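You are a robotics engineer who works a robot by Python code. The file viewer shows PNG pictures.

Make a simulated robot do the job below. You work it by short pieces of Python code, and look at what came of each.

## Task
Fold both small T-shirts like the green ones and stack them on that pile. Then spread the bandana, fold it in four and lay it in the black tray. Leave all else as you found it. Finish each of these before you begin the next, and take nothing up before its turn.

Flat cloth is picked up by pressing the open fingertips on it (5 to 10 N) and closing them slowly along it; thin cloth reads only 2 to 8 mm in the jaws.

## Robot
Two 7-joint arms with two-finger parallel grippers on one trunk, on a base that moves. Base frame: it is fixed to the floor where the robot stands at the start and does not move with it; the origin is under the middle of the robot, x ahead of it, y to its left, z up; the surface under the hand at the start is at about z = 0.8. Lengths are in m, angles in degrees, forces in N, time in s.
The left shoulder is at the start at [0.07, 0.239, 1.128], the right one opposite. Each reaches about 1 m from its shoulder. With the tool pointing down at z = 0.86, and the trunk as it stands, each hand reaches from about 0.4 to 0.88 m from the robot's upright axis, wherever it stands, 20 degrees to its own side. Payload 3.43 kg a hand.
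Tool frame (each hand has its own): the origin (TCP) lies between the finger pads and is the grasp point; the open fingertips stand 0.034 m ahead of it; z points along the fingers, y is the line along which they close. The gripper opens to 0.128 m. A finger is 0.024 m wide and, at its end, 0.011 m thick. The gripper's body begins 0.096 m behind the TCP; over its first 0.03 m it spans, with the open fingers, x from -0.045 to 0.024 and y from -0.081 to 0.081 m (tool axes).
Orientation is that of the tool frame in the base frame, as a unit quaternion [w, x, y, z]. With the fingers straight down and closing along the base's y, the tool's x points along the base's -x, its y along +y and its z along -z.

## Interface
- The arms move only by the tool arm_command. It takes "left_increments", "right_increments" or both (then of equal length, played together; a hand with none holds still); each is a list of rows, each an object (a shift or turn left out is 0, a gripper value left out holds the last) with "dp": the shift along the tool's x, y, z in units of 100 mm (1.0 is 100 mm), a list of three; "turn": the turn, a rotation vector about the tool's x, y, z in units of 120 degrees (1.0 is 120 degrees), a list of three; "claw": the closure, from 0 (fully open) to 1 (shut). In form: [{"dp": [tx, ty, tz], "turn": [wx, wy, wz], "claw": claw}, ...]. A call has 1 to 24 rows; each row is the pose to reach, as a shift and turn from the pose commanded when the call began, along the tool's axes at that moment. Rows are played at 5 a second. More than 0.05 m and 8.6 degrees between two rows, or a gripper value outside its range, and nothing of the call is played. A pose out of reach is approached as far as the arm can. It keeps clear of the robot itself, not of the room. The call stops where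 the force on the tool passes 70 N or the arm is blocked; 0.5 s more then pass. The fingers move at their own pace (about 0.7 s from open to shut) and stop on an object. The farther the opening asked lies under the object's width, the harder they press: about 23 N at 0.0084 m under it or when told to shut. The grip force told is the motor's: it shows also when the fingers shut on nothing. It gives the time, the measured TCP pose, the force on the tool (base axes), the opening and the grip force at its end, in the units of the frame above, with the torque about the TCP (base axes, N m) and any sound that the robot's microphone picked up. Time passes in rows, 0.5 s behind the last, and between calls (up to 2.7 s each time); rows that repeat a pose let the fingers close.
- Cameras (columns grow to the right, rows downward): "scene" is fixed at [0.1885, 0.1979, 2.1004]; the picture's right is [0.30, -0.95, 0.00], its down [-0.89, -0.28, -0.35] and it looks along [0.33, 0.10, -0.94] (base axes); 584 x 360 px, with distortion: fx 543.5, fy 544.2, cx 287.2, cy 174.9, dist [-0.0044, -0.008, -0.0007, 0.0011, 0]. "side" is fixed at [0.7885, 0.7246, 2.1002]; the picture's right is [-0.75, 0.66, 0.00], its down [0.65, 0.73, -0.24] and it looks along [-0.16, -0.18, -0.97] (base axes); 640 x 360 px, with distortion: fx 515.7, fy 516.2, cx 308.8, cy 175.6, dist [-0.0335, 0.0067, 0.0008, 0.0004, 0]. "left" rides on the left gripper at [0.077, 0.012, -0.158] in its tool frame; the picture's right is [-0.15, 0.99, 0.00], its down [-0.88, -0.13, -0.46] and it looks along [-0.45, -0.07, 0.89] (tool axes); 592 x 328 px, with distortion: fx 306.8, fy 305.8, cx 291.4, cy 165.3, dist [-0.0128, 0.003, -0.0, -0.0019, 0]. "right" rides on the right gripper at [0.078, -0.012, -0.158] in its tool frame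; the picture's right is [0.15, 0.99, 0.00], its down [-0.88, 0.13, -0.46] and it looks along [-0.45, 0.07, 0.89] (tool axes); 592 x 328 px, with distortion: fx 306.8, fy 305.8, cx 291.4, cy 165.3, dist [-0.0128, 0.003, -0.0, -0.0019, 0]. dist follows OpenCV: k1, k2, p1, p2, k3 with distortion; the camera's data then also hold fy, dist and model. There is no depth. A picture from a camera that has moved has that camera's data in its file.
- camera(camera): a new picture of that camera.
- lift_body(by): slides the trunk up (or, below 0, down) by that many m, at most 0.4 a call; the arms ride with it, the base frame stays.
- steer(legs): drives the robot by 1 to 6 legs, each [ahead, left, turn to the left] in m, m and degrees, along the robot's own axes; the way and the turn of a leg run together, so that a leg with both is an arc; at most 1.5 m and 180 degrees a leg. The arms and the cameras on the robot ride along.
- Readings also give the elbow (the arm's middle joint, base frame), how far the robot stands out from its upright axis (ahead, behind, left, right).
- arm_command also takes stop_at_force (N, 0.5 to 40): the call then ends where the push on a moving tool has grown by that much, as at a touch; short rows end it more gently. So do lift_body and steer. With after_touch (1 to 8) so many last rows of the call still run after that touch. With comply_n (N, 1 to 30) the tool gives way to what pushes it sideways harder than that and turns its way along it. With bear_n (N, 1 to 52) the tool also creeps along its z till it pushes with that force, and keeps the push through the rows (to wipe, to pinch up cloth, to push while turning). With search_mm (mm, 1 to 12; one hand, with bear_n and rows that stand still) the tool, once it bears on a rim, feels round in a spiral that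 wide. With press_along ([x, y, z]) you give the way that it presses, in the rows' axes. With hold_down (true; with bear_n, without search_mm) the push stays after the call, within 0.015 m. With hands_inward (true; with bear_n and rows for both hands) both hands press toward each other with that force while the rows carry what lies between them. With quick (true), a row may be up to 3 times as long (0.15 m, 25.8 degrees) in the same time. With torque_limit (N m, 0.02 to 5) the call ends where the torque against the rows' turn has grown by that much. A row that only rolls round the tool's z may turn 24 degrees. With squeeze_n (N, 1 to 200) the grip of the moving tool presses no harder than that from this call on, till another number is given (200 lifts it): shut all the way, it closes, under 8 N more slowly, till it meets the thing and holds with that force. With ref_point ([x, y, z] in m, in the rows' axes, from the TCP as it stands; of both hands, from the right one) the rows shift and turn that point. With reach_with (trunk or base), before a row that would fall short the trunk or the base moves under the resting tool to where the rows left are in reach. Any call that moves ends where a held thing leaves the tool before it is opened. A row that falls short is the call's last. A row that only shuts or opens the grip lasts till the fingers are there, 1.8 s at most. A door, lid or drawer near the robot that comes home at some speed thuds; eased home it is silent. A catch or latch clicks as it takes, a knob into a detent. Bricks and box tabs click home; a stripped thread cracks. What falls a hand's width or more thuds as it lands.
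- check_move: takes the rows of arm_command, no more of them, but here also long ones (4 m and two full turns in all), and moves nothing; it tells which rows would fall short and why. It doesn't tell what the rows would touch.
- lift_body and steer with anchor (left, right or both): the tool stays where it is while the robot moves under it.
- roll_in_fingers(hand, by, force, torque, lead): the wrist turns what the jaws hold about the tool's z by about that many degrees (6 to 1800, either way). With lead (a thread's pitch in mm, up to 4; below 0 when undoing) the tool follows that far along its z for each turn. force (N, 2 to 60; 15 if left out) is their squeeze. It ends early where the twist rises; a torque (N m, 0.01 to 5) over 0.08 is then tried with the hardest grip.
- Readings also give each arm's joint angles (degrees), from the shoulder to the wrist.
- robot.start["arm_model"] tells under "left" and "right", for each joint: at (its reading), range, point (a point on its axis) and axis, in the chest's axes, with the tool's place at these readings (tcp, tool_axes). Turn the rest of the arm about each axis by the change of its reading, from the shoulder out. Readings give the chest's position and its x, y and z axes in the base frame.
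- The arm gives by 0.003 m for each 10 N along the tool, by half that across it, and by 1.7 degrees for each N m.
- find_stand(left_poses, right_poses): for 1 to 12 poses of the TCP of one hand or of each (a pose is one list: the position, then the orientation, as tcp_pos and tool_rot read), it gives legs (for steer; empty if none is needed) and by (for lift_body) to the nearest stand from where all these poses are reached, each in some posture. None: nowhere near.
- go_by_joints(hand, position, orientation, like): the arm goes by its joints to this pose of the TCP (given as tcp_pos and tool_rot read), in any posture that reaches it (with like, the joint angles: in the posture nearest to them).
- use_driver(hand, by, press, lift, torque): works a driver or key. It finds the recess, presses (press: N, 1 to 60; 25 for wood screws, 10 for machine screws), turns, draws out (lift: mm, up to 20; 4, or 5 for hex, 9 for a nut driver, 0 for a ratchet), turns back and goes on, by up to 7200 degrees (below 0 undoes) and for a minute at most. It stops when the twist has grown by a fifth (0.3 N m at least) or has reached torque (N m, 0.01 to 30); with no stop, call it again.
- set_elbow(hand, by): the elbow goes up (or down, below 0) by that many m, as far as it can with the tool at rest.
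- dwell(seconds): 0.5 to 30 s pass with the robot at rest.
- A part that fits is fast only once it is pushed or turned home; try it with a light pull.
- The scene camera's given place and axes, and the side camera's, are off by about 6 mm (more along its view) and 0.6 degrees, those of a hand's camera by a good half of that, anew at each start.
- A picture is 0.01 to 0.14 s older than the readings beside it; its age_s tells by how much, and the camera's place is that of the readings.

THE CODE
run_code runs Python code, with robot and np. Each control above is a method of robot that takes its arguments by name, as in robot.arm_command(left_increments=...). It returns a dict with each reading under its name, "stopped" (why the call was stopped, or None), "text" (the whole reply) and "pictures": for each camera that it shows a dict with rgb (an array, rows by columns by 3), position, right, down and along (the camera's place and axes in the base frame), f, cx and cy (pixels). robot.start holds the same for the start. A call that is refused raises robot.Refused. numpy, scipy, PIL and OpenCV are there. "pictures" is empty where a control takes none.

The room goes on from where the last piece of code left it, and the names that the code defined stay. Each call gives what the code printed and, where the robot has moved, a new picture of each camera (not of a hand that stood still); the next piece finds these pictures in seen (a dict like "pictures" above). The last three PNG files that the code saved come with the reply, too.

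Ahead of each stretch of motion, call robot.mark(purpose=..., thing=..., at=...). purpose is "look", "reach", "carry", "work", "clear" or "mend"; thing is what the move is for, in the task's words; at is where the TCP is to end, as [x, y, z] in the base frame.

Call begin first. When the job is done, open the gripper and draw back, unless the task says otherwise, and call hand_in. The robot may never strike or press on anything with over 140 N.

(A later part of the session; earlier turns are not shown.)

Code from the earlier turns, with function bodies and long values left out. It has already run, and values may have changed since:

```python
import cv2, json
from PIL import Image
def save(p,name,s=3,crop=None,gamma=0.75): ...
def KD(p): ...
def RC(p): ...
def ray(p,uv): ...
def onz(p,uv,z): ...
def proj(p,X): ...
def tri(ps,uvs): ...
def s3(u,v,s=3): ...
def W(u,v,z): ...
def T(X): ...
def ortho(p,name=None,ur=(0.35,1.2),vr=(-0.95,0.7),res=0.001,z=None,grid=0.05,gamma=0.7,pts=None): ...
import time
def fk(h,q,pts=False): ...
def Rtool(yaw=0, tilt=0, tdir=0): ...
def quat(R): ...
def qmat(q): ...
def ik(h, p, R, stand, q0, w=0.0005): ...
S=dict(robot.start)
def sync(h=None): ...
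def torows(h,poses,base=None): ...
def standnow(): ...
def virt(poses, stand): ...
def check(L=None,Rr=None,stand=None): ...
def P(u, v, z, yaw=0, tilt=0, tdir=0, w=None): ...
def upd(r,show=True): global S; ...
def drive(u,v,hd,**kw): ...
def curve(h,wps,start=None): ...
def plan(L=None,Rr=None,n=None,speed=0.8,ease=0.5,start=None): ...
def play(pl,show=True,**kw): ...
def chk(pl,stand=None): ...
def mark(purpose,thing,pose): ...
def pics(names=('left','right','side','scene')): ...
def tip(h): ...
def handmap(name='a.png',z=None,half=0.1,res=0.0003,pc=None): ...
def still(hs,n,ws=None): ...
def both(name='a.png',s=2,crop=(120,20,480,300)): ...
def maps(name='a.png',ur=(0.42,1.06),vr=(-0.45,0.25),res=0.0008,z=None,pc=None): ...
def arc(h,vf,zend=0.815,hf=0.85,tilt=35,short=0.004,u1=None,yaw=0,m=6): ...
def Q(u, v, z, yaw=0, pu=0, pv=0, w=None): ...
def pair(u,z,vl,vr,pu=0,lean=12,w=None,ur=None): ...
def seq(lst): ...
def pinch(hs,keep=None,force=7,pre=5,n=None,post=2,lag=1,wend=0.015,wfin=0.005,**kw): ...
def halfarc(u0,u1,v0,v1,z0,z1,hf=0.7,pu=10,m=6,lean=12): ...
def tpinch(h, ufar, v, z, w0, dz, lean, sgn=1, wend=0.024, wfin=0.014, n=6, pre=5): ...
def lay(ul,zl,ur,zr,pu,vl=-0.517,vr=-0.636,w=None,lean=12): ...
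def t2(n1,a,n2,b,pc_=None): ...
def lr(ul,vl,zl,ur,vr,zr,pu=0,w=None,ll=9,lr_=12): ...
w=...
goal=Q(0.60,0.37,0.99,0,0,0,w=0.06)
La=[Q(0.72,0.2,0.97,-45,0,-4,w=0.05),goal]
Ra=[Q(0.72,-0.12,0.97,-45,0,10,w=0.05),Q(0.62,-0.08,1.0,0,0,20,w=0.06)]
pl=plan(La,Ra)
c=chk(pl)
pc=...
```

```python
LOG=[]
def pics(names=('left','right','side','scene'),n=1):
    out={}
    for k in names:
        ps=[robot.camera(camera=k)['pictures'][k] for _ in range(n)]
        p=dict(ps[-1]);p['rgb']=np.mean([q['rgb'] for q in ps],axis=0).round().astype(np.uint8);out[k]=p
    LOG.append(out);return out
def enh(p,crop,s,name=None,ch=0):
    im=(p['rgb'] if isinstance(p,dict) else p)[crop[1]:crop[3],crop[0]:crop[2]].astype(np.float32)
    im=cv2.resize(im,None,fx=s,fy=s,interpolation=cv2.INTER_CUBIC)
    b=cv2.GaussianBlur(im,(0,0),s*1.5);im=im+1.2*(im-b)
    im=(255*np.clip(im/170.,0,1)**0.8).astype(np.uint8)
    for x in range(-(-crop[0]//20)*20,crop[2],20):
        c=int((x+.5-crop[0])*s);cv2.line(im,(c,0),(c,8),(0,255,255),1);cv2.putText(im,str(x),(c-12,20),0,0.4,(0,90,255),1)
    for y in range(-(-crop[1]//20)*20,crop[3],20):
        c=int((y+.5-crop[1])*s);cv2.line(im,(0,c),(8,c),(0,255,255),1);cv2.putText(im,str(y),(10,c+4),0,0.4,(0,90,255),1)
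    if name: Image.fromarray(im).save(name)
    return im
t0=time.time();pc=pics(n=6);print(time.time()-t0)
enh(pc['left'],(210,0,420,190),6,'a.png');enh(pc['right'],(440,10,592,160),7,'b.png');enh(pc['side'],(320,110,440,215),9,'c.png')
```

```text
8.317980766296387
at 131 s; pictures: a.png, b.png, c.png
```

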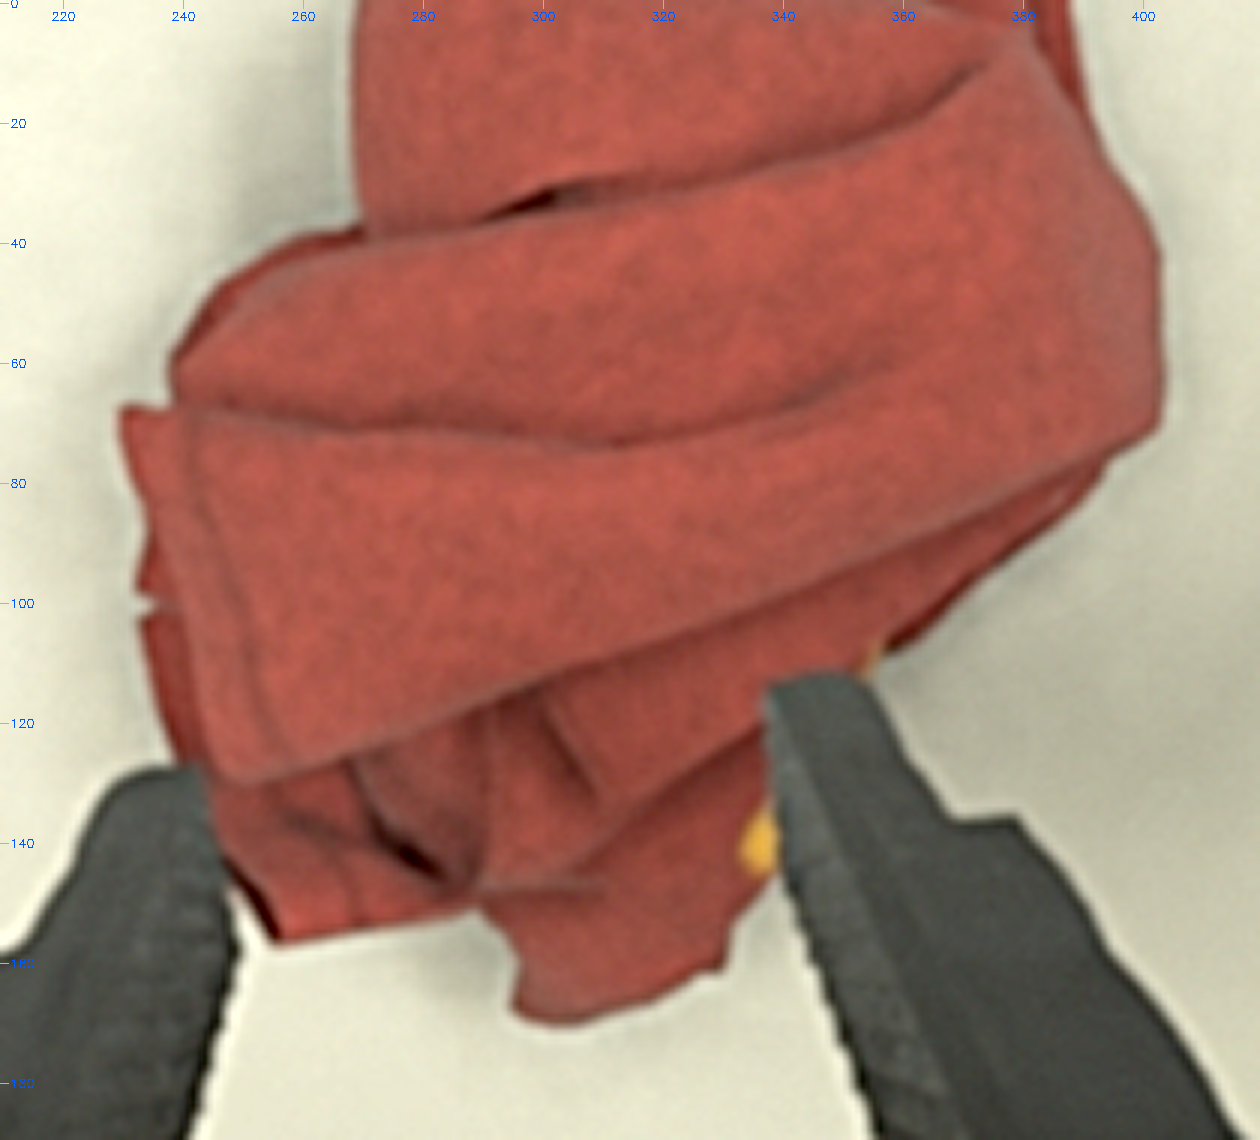

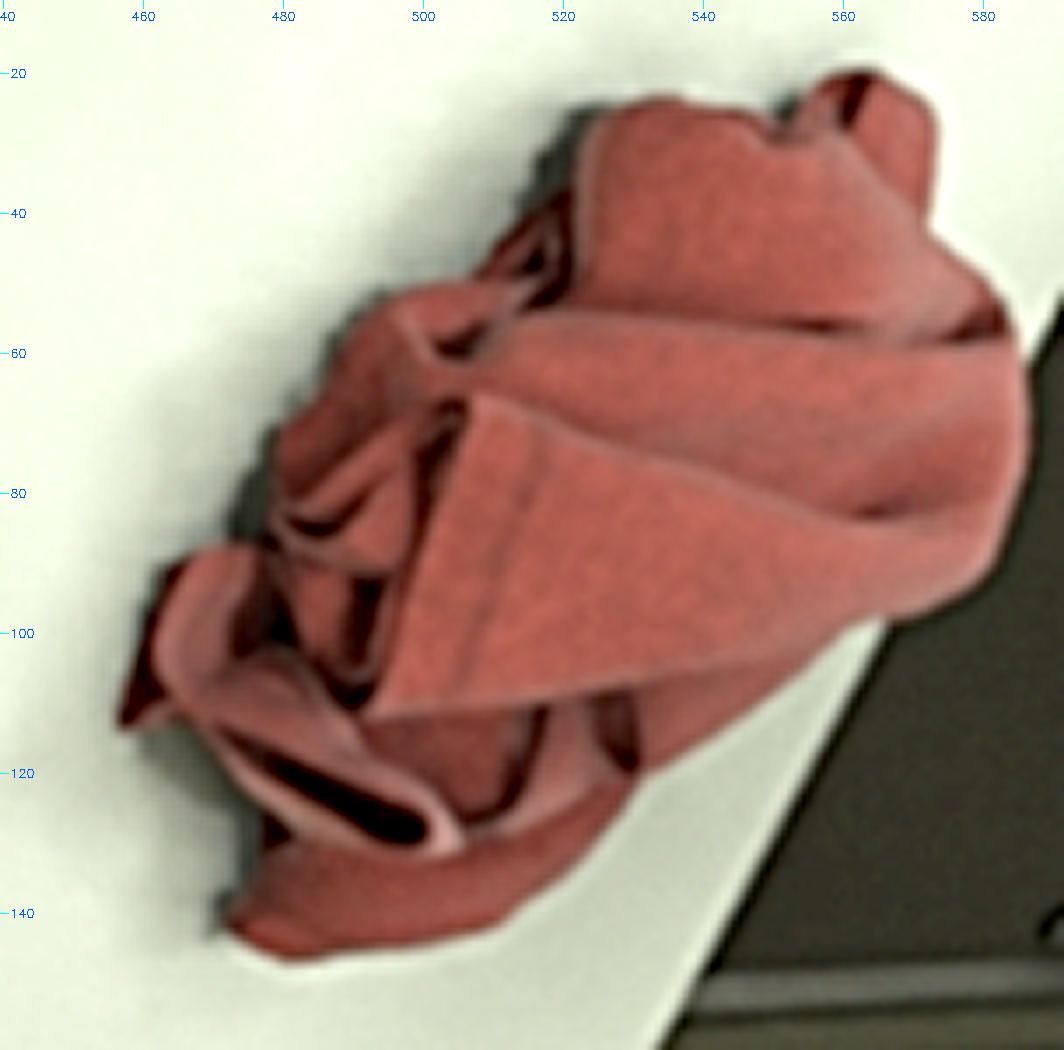

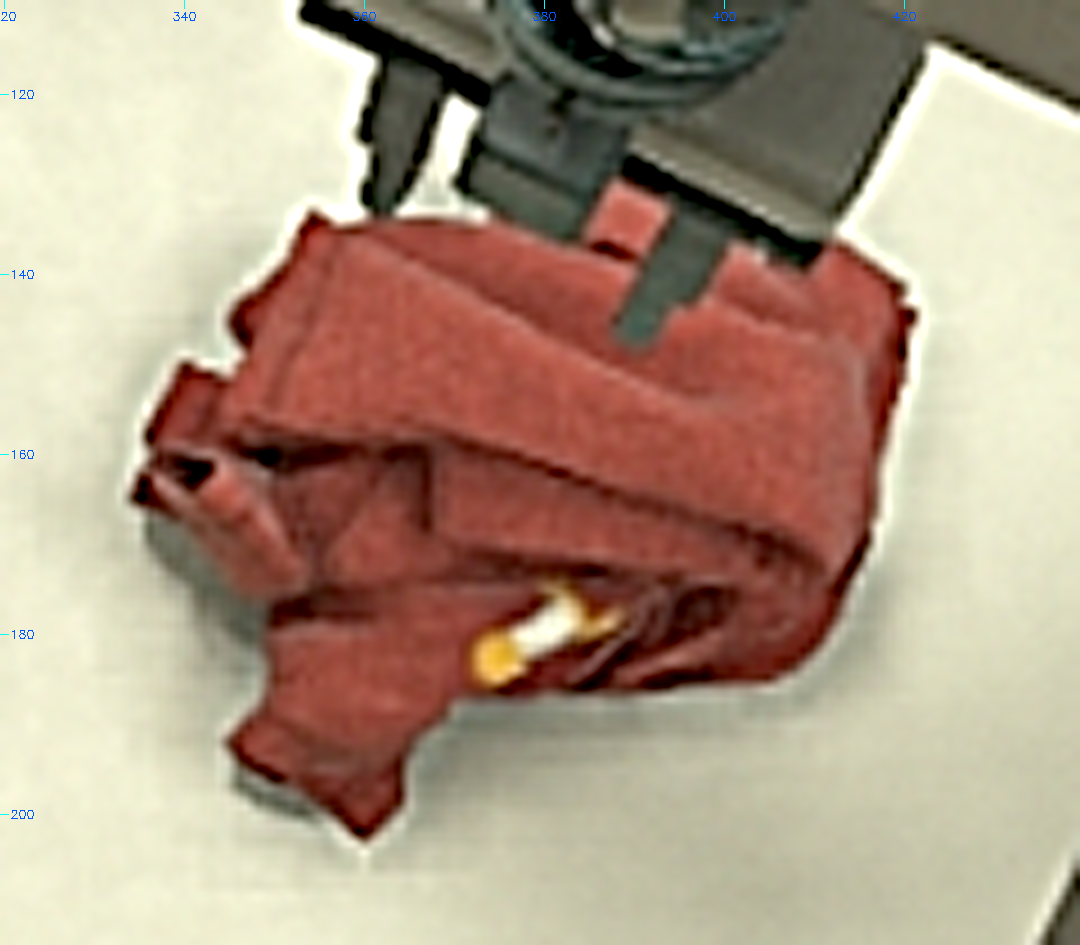

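```python
def tn(d,q=None):
    q=q or pc;X,e=tri([q[k] for k in d],[np.array(v,float) for v in d.values()]);return np.round(T(X),4),[x.tolist() for x in e]
print('far corner',tn({'left':(247,130),'right':(491,112),'side':(344,156)}))
print('near corner',tn({'left':(229.5,67),'right':(507,66),'side':(354,133)}))
print('far edge',tn({'left':(258,128),'right':(502,110.5),'side':(349,157)}))
print('cuff tip',tn({'left':(255,157),'right':(505,129),'side':(341,160)}),tn({'left':(255,157),'right':(505,129)}))
print('under',tn({'left':(233,99),'right':(479,83)}),tn({'left':(233,103),'right':(466,88)}))
print('left end',tn({'left':(402,70),'right':(580,90)}))
```

```text
far corner (array([0.6363, 0.3148, 0.854 ]), [[0.1, 1.4], [1.7, -2.6], [-0.9, 0.9]])
near corner (array([0.5673, 0.3102, 0.8496]), [[0.1, 2.6], [1.4, -2.7], [-0.2, 0.5]])
far edge (array([0.6331, 0.3283, 0.8601]), [[-0.2, 1.0], [0.9, -1.5], [-0.3, 0.5]])
cuff tip (array([0.656 , 0.3192, 0.8831]), [[-3.4, 0.4], [0.6, -0.8], [0.9, 1.2]]) (array([0.6577, 0.3225, 0.8805]), [[0.1, 0.4], [-0.0, -0.3]])
under (array([0.6041, 0.3006, 0.8238]), [[-0.1, -0.4], [-0.1, 0.3]]) (array([0.6147, 0.2959, 0.808 ]), [[0.2, 1.1], [0.1, -0.9]])
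left end (array([0.591 , 0.4842, 0.8666]), [[0.1, 1.2], [0.2, -0.7]])
at 131 s; pictures: none, as the robot has not moved
```

```python
g=Q(0.620,0.333,0.846,0,0,38,w=0.046)
pre=Q(0.620,0.333-0.616*0.06,0.846+0.788*0.06,0,0,38,w=0.046)
pl=plan([Q(0.615,0.305,0.93,0,0,28,w=0.046),pre],None,speed=0.7);print(chk(pl))
mark('reach','red T-shirt',g);r=play(pl);pc=pics(n=3);enh(pc['left'],(150,0,450,240),4,'a.png')
print(proj(pc['left'],[W(0.636,0.315,0.854),W(0.567,0.31,0.85),W(0.62,0.333,0.846)]))
```

```text
N=8 every row is in reach
t=132.9 stop=None
  left tip=[0.619  0.2961 0.8932] F=[ 0.8  0.5 -0.9] open=0.0468 g=0.1
  right tip=[ 0.62   -0.0794  1.0003] F=[ 0.6  0.8 -0.2] open=0.0599 g=0.1
[[283.3318 141.3805]
 [259.9735  56.298 ]
 [291.6085 114.9737]]
at 133 s; pictures: scene, left, side, a.png
```

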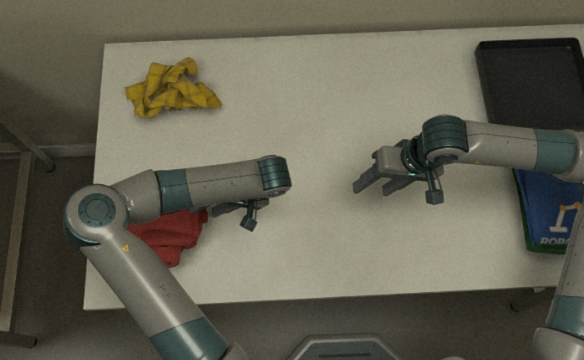

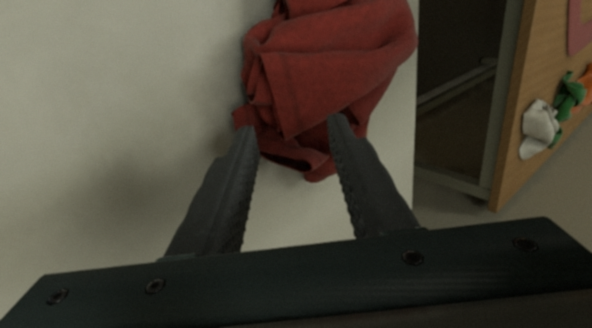

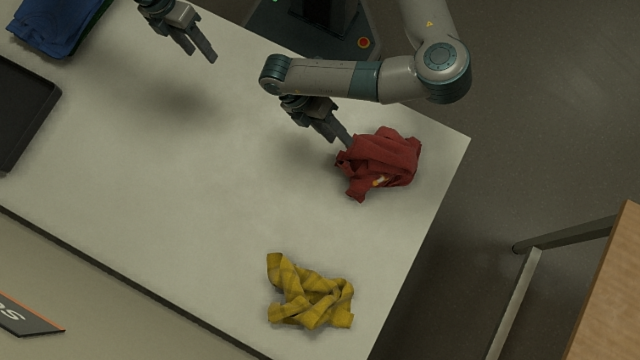

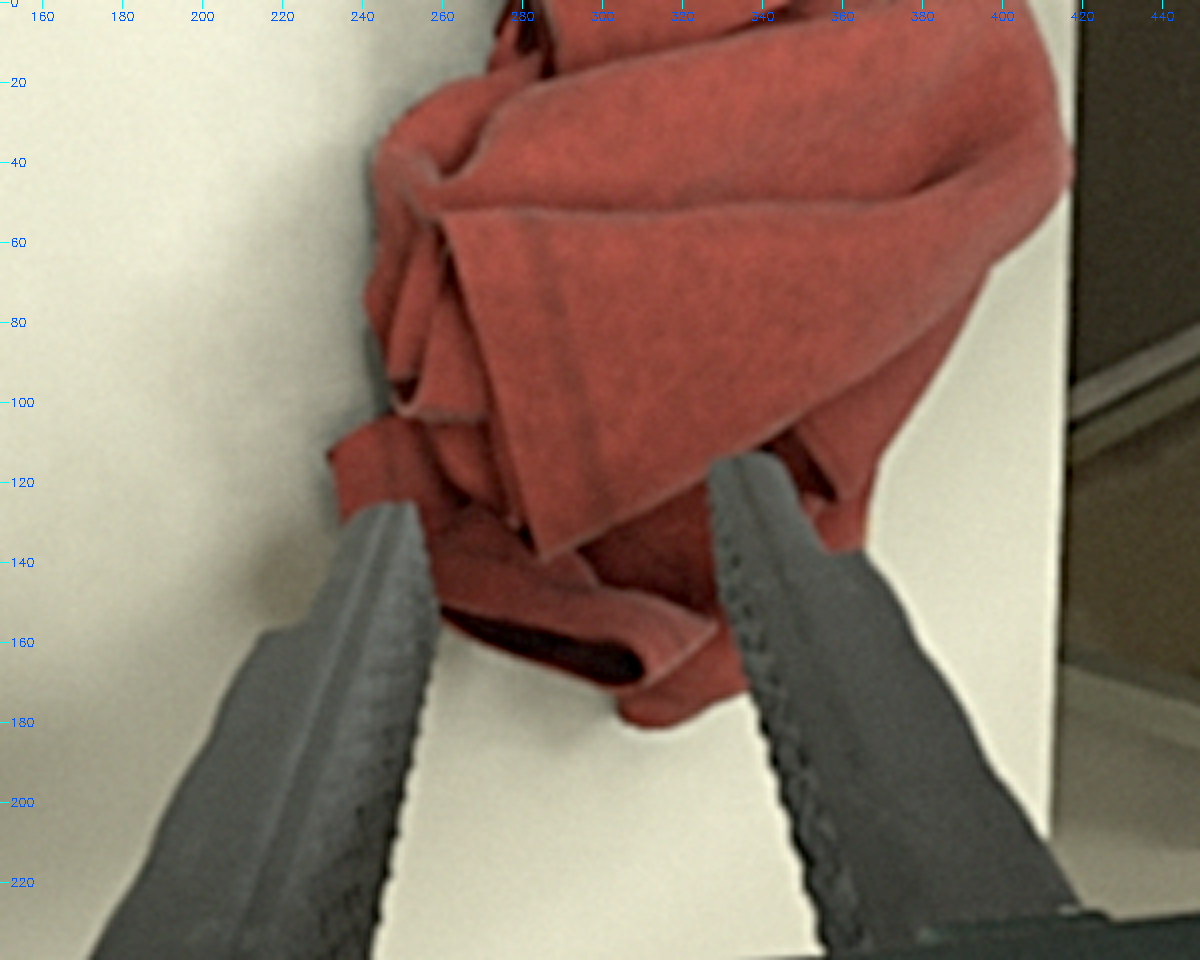

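```python
g=Q(0.620,0.332,0.849,0,0,38,w=0.04)
pl=plan([g],None,n=5);pl['left']+=[(g[0],g[1],0.02),(g[0],g[1],0.0),(g[0],g[1],0.0)]
r=play(pl)
if S['left_opening']>0.0008:
    up=Q(0.62,0.32,0.92,0,0,30);mark('work','red T-shirt',up);r=play(plan([up],None,n=5))
pc=pics(n=3);enh(pc['left'],(120,0,480,260),3.5,'a.png');enh(pc['right'],(400,0,592,180),6,'b.png')
```

```text
t=135.6 stop=None
  left tip=[0.6192 0.3328 0.8489] F=[ 0.4  0.3 -0.5] open=0.0034 g=19.2
  right tip=[ 0.6201 -0.0793  1.0002] F=[ 0.7  0.9 -0.4] open=0.0599 g=0.1
t=137.3 stop=None
  left tip=[0.6191 0.3204 0.9191] F=[ 0.6  0.6 -0.8] open=0.0034 g=18.7
  right tip=[ 0.6201 -0.0792  1.0001] F=[ 0.7  0.8 -0.3] open=0.0599 g=0.1
at 139 s; pictures: scene, left, side, a.png, b.png
```

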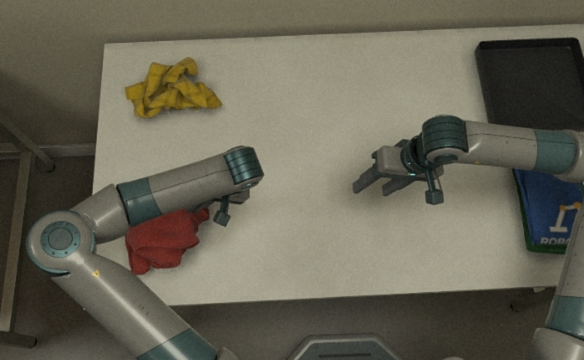

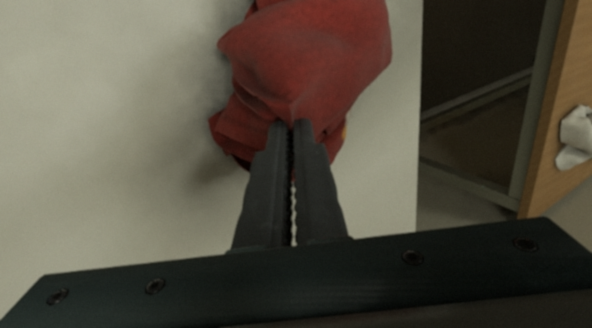

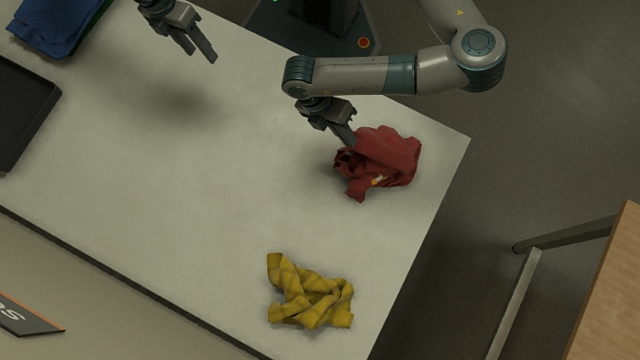

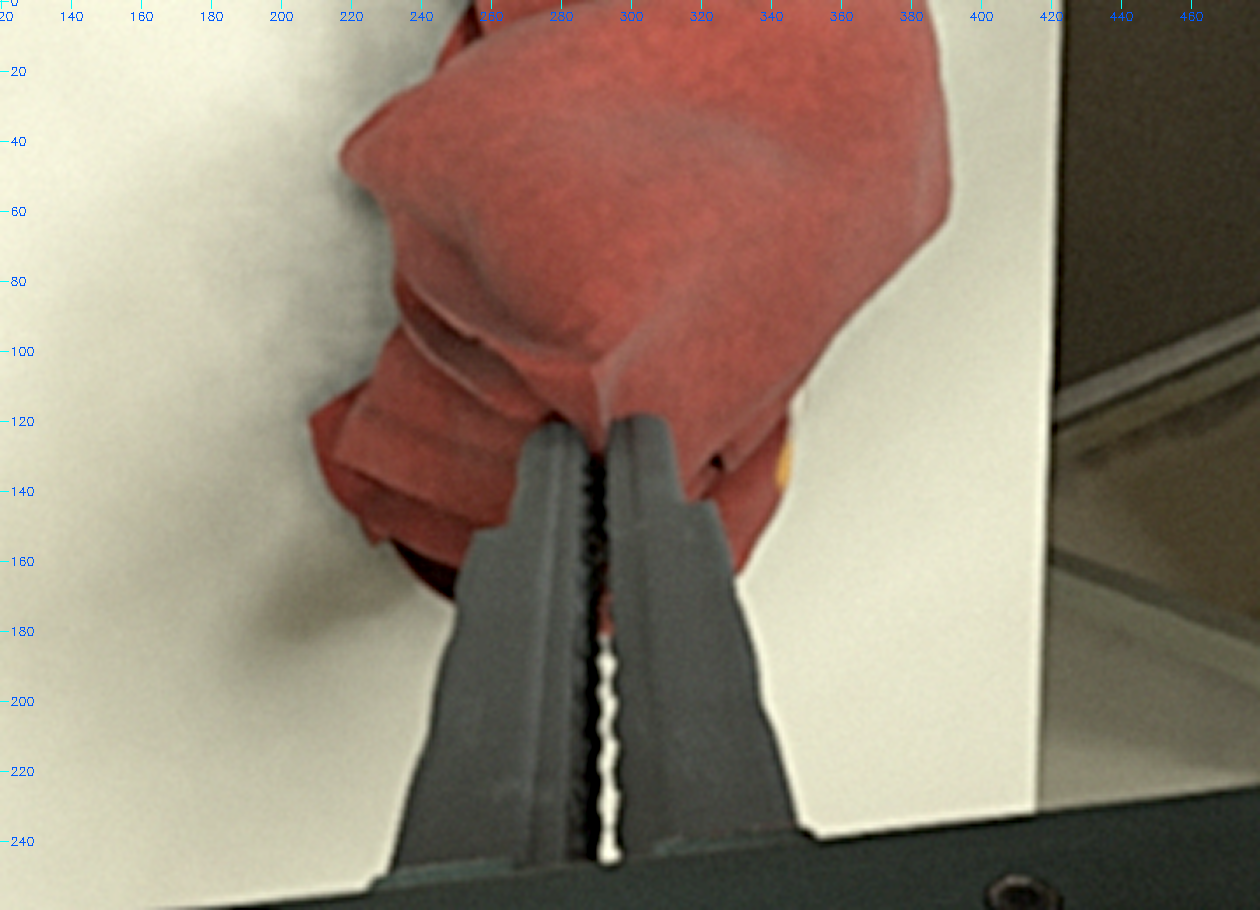

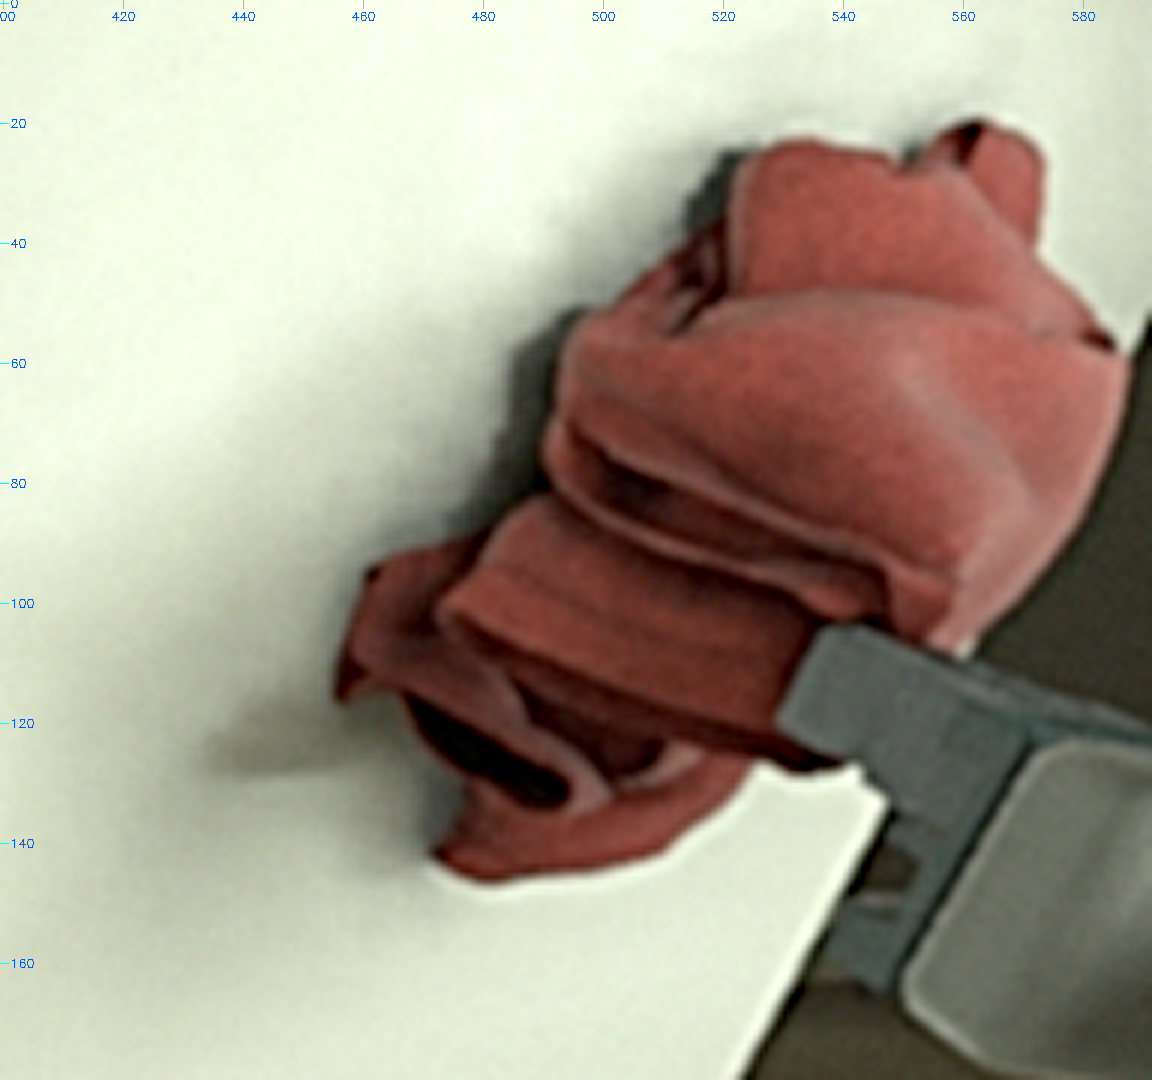

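```python
def lift(by,**kw):
    r=upd(robot.lift_body(by=float(by),**kw));sync();return r
top=Q(0.66,0.2,1.43,0,0,10)
mark('work','red T-shirt',top)
r=lift(0.24)
La=[Q(0.64,0.27,1.3,0,0,20),top];Ra=[Q(0.6,-0.1,1.17,0,0,50,w=0.11),Q(0.58,-0.1,1.1,0,0,80,w=0.12)]
pl=plan(La,Ra,speed=0.6);c=chk(pl);print(c)
if 'every row' in c:
    r=play(pl);pc=pics(n=3);enh(pc['right'],(0,0,592,328),3,'a.png');enh(pc['left'],(0,0,592,328),2.5,'b.png')
```

```text
t=142.3 stop=None
  left tip=[0.6193 0.3212 1.1592] F=[ 1.   0.3 -1.5] open=0.0034 g=18.8
  right tip=[ 0.6207 -0.0794  1.239 ] F=[ 0.1  1.1 -0.4] open=0.0599 g=0.2
N=13 every row is in reach
t=146.8 stop=None
  left tip=[0.6597 0.1999 1.4301] F=[ 1.6  0.4 -1.5] open=0.0031 g=18.5
  right tip=[ 0.5806 -0.0988  1.1003] F=[-1.  -0.1  0.2] open=0.1187 g=0.2
at 149 s; pictures: scene, right, left, side, a.png, b.png
```

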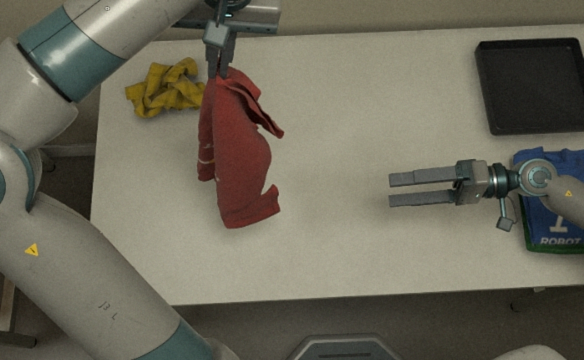

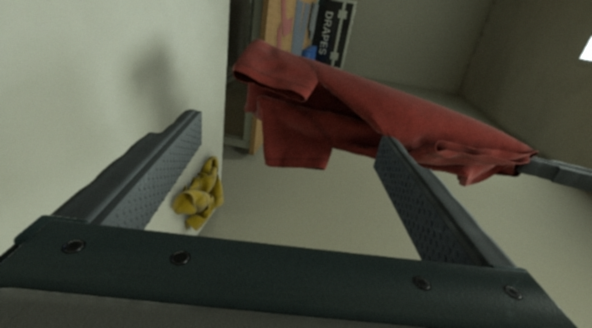

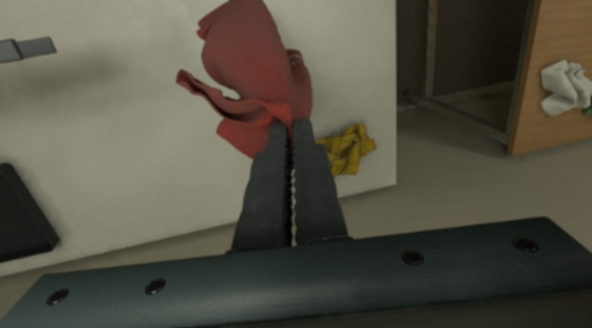

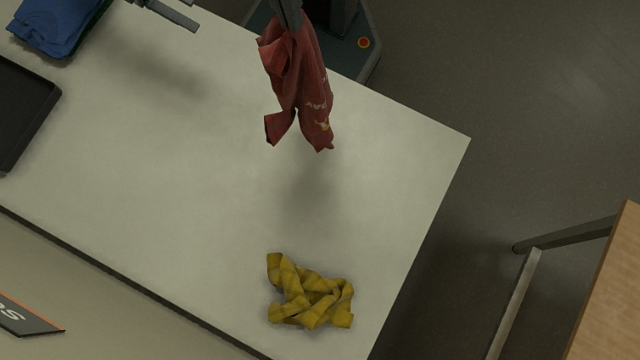

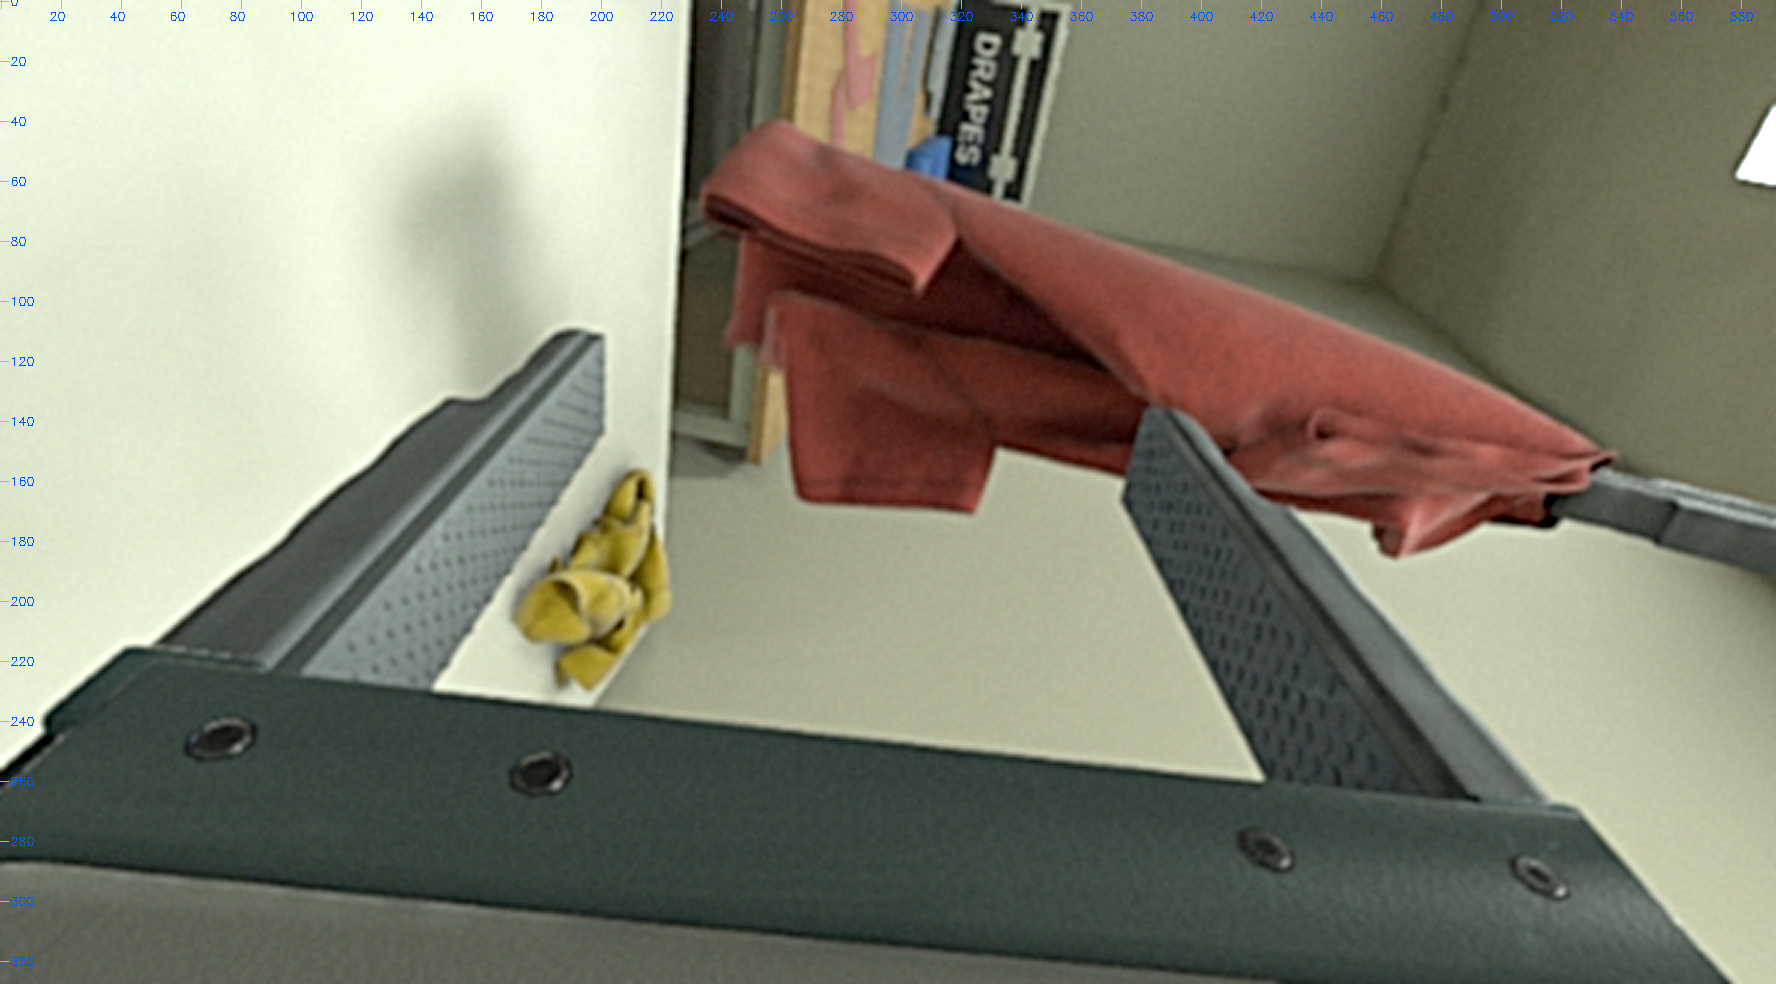

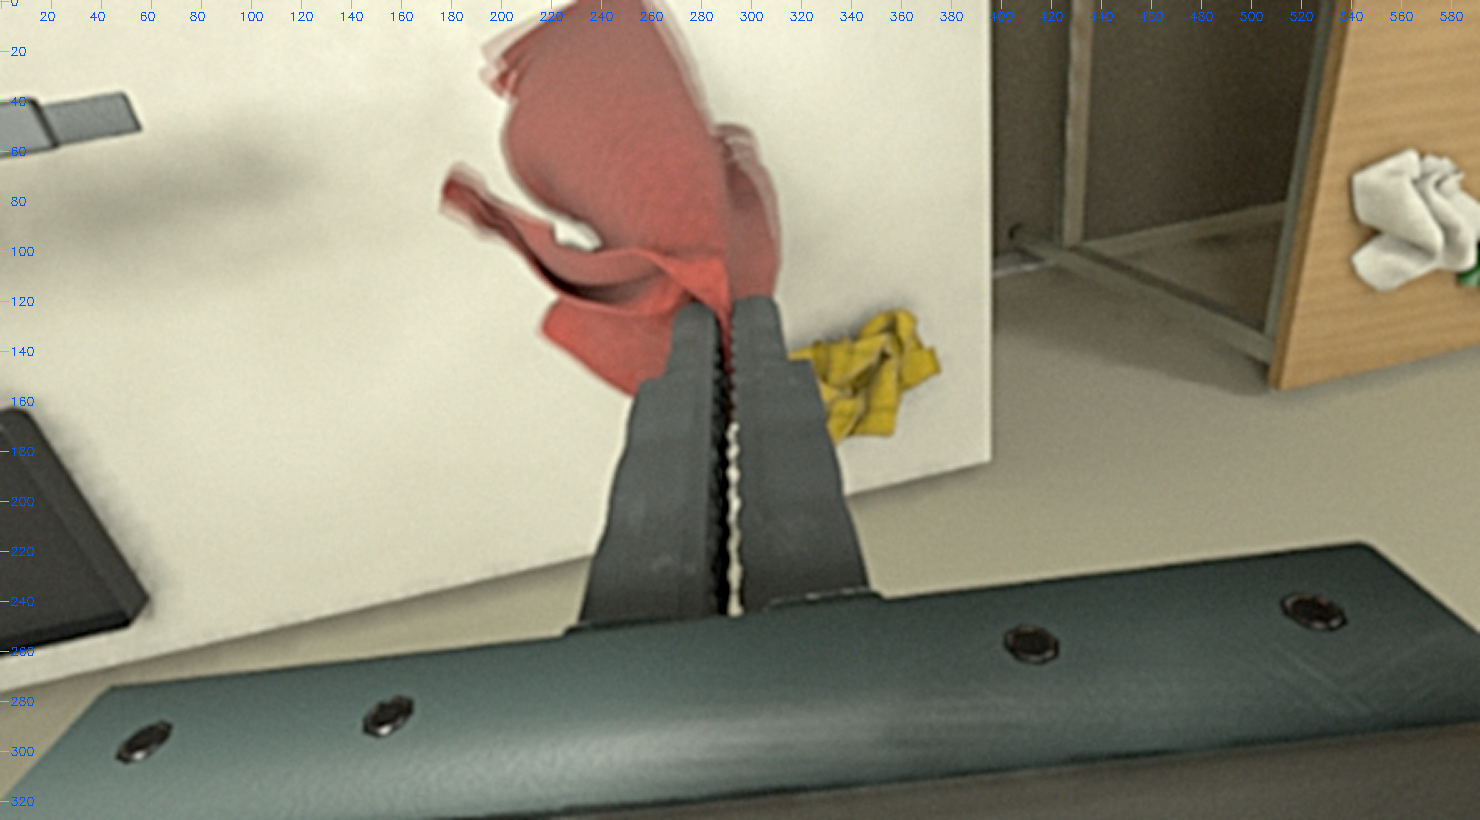

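```python
pc=pics(n=4)
def rot90(im): return np.ascontiguousarray(np.rot90(im,1))
Image.fromarray(rot90(enh(pc['right'],(220,20,560,210),4))).save('a.png')
enh(pc['left'],(150,0,340,180),5,'b.png')
Image.fromarray(np.hstack([enh(pc['scene'],(180,60,300,235),6),enh(pc['side'],(240,0,360,175),6)])).save('c.png')
```

```text
at 149 s; pictures: a.png, b.png, c.png
```

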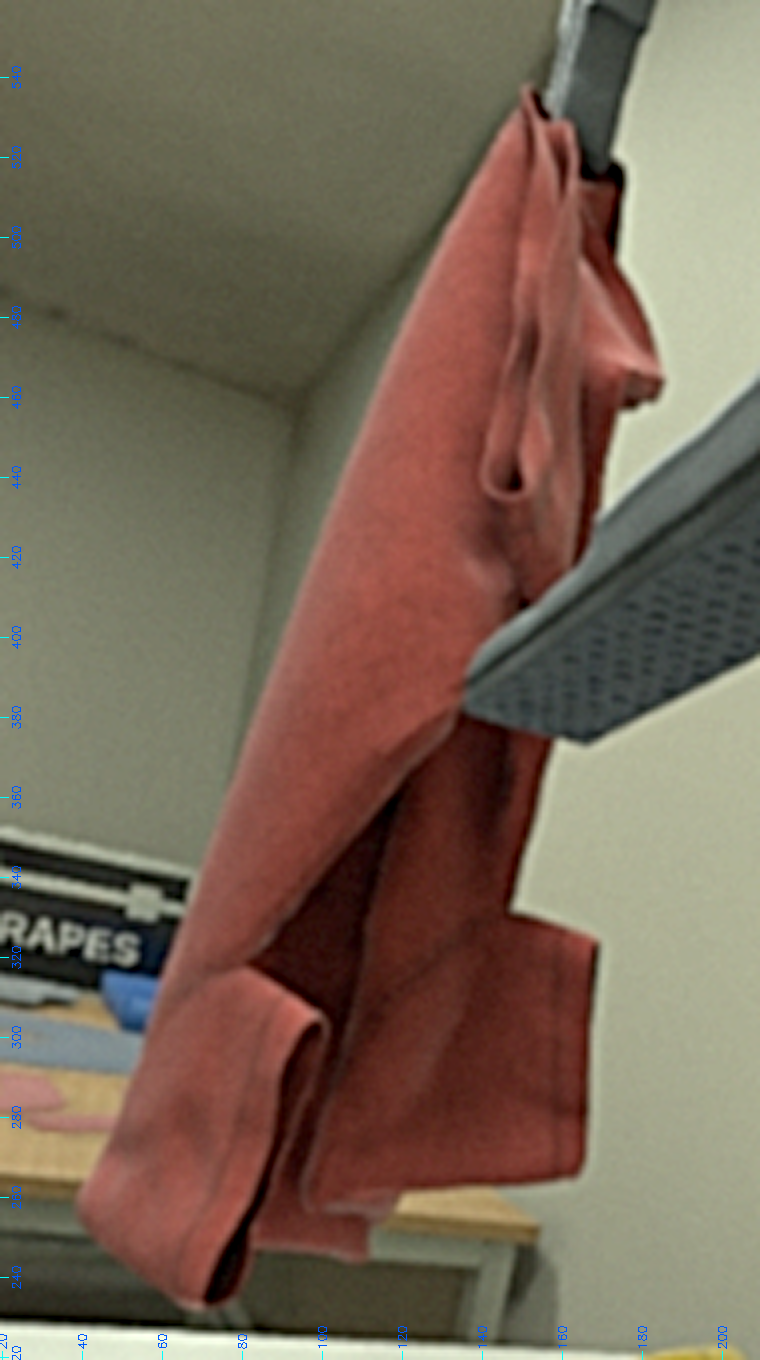

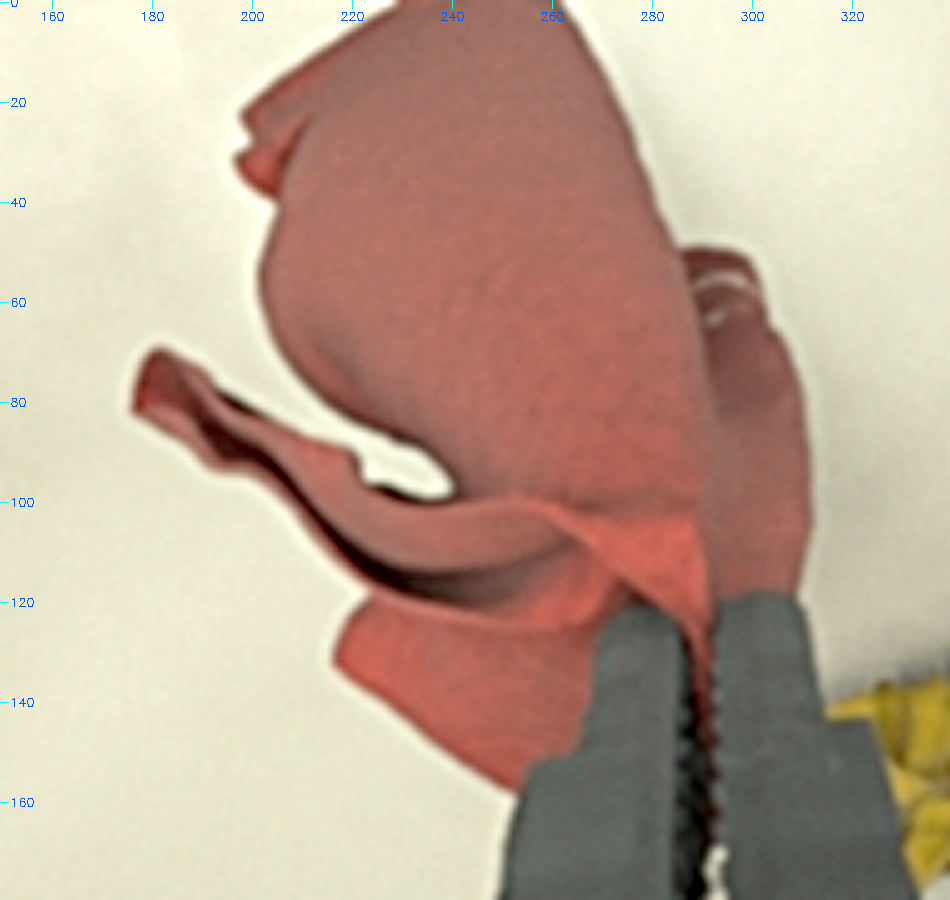

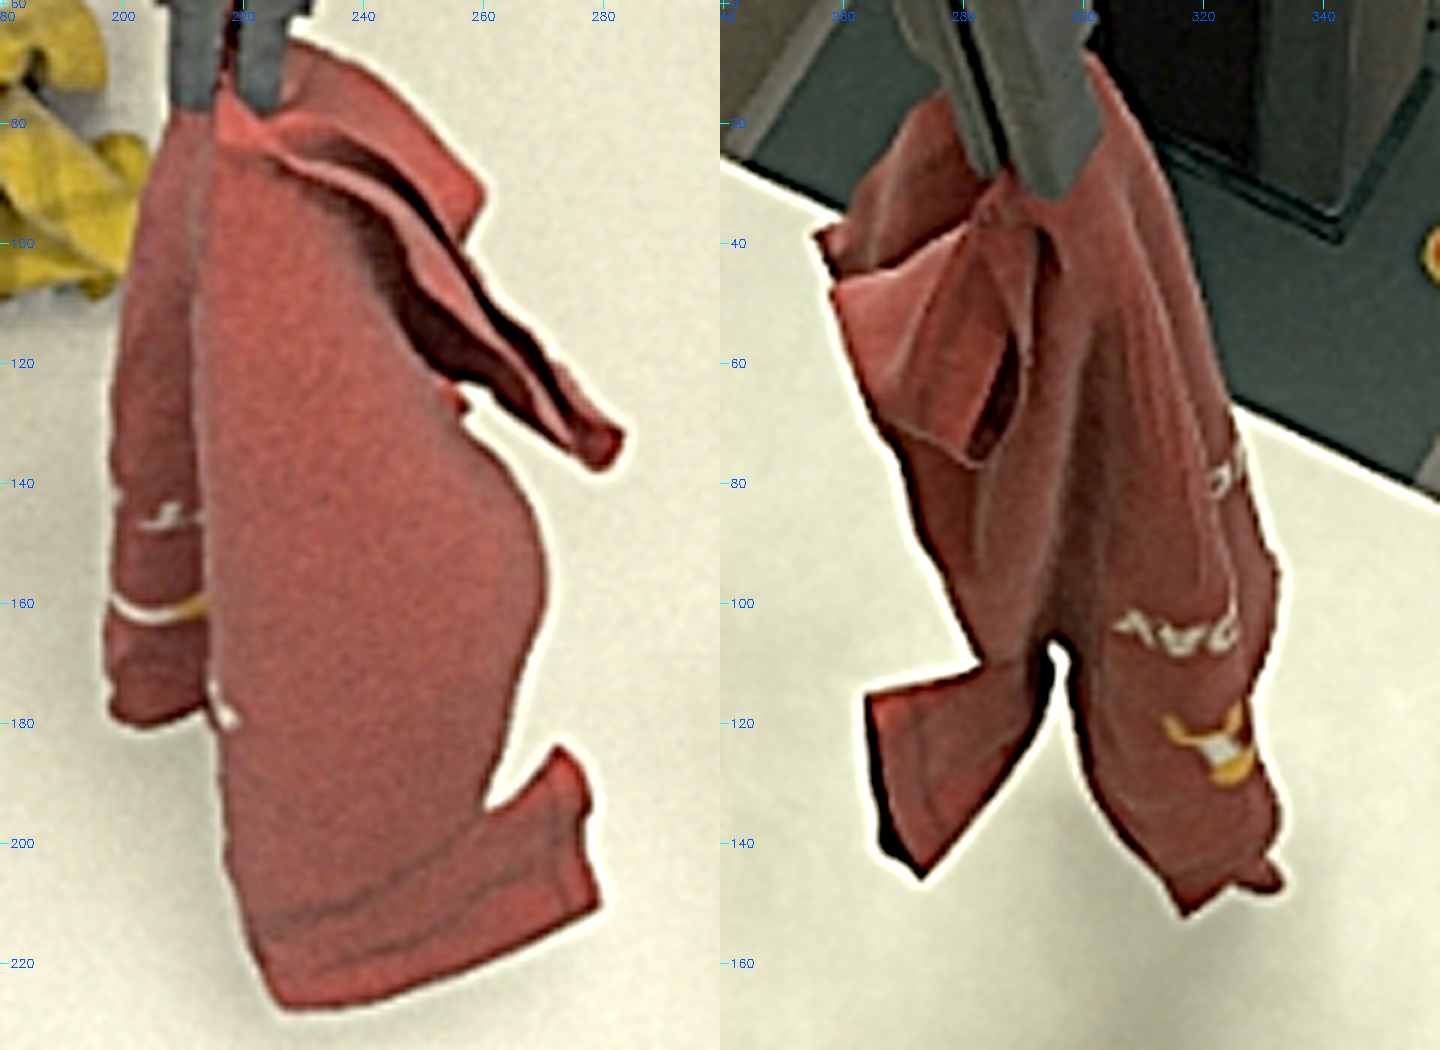

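```python
print('A',tn({'scene':(280,135),'left':(178,75),'right':(437,146)}))
print('bulge',tn({'scene':(260,91),'left':(217,130),'right':(464,185),'side':(258,48)}))
print('B?',tn({'scene':(256,127),'side':(282,77)}),tn({'right':(458,176),'side':(282,77)}))
for z in (1.30,1.33,1.36,1.39):
    X=onz(pc['side'],(282,77),z);print(z,T(X),proj(pc['right'],X),proj(pc['scene'],X),proj(pc['left'],X))
print('far sleeve tip',tn({'right':(266,165),'side':(273,146)}),'far cuff in',tn({'right':(324,169),'side':(264,115)}),'pit',tn({'right':(331,147),'side':(283,110)}))
print('near sleeve tip',tn({'right':(234,70),'scene':(280,210)}),'cuff in',tn({'right':(304,100),'scene':(272,184)}),'sh',tn({'right':(260,40),'scene':(227,227)}))
print('neck',tn({'right':(245,111),'side':(317,152)}),tn({'right':(245,111),'side':(333,147)}))
enh(pc['right'],(400,115,560,200),9,'a.png');enh(pc['side'],(245,10,315,95),12,'b.png')
```

```text
A (array([0.6283, 0.1103, 1.2675]), [[1.6, -0.5], [2.3, 1.9], [0.4, -2.4]])
bulge (array([0.6783, 0.1402, 1.3327]), [[1.1, -1.2], [0.2, 4.9], [0.8, -8.1], [-2.7, 1.9]])
B? (array([0.6615, 0.1636, 1.224 ]), [[-5.0, 2.2], [-5.2, -1.0]]) (array([0.7075, 0.2079, 1.3548]), [[-0.3, 0.4], [0.3, -0.4]])
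1.3 [[0.6875 0.1932 1.3   ]] [[431.3466 162.6946]] [[229.8998  96.1683]] [[268.8572 122.9634]]
1.33 [[0.6989 0.2012 1.33  ]] [[445.941  170.5567]] [[223.0418  81.1445]] [[281.5835 140.8062]]
1.36 [[0.7102 0.2092 1.36  ]] [[459.9597 178.1145]] [[215.7968  65.2689]] [[296.098  161.1679]]
1.39 [[0.7216 0.2171 1.39  ]] [[473.4348 185.3842]] [[208.1314  48.4678]] [[312.7965 184.6093]]
far sleeve tip (array([0.7426, 0.1802, 1.0337]), [[1.1, -3.3], [-2.4, 1.6]]) far cuff in (array([0.7164, 0.1548, 1.1322]), [[0.9, -2.4], [-1.7, 1.3]]) pit (array([0.6898, 0.1847, 1.1362]), [[0.8, -1.8], [-1.2, 1.1]])
near sleeve tip (array([0.5843, 0.1184, 0.9836]), [[-0.3, -1.7], [0.0, -1.0]]) cuff in (array([0.6092, 0.1317, 1.0822]), [[-0.2, -1.7], [0.2, -1.2]]) sh (array([0.5518, 0.2323, 0.9855]), [[-0.2, -1.4], [-0.0, -1.0]])
neck (array([0.6867, 0.2639, 0.9629]), [[0.3, -0.7], [-0.5, 0.4]]) (array([0.6757, 0.2848, 0.9628]), [[3.9, -8.8], [-6.2, 5.5]])
at 149 s; pictures: a.png, b.png
```

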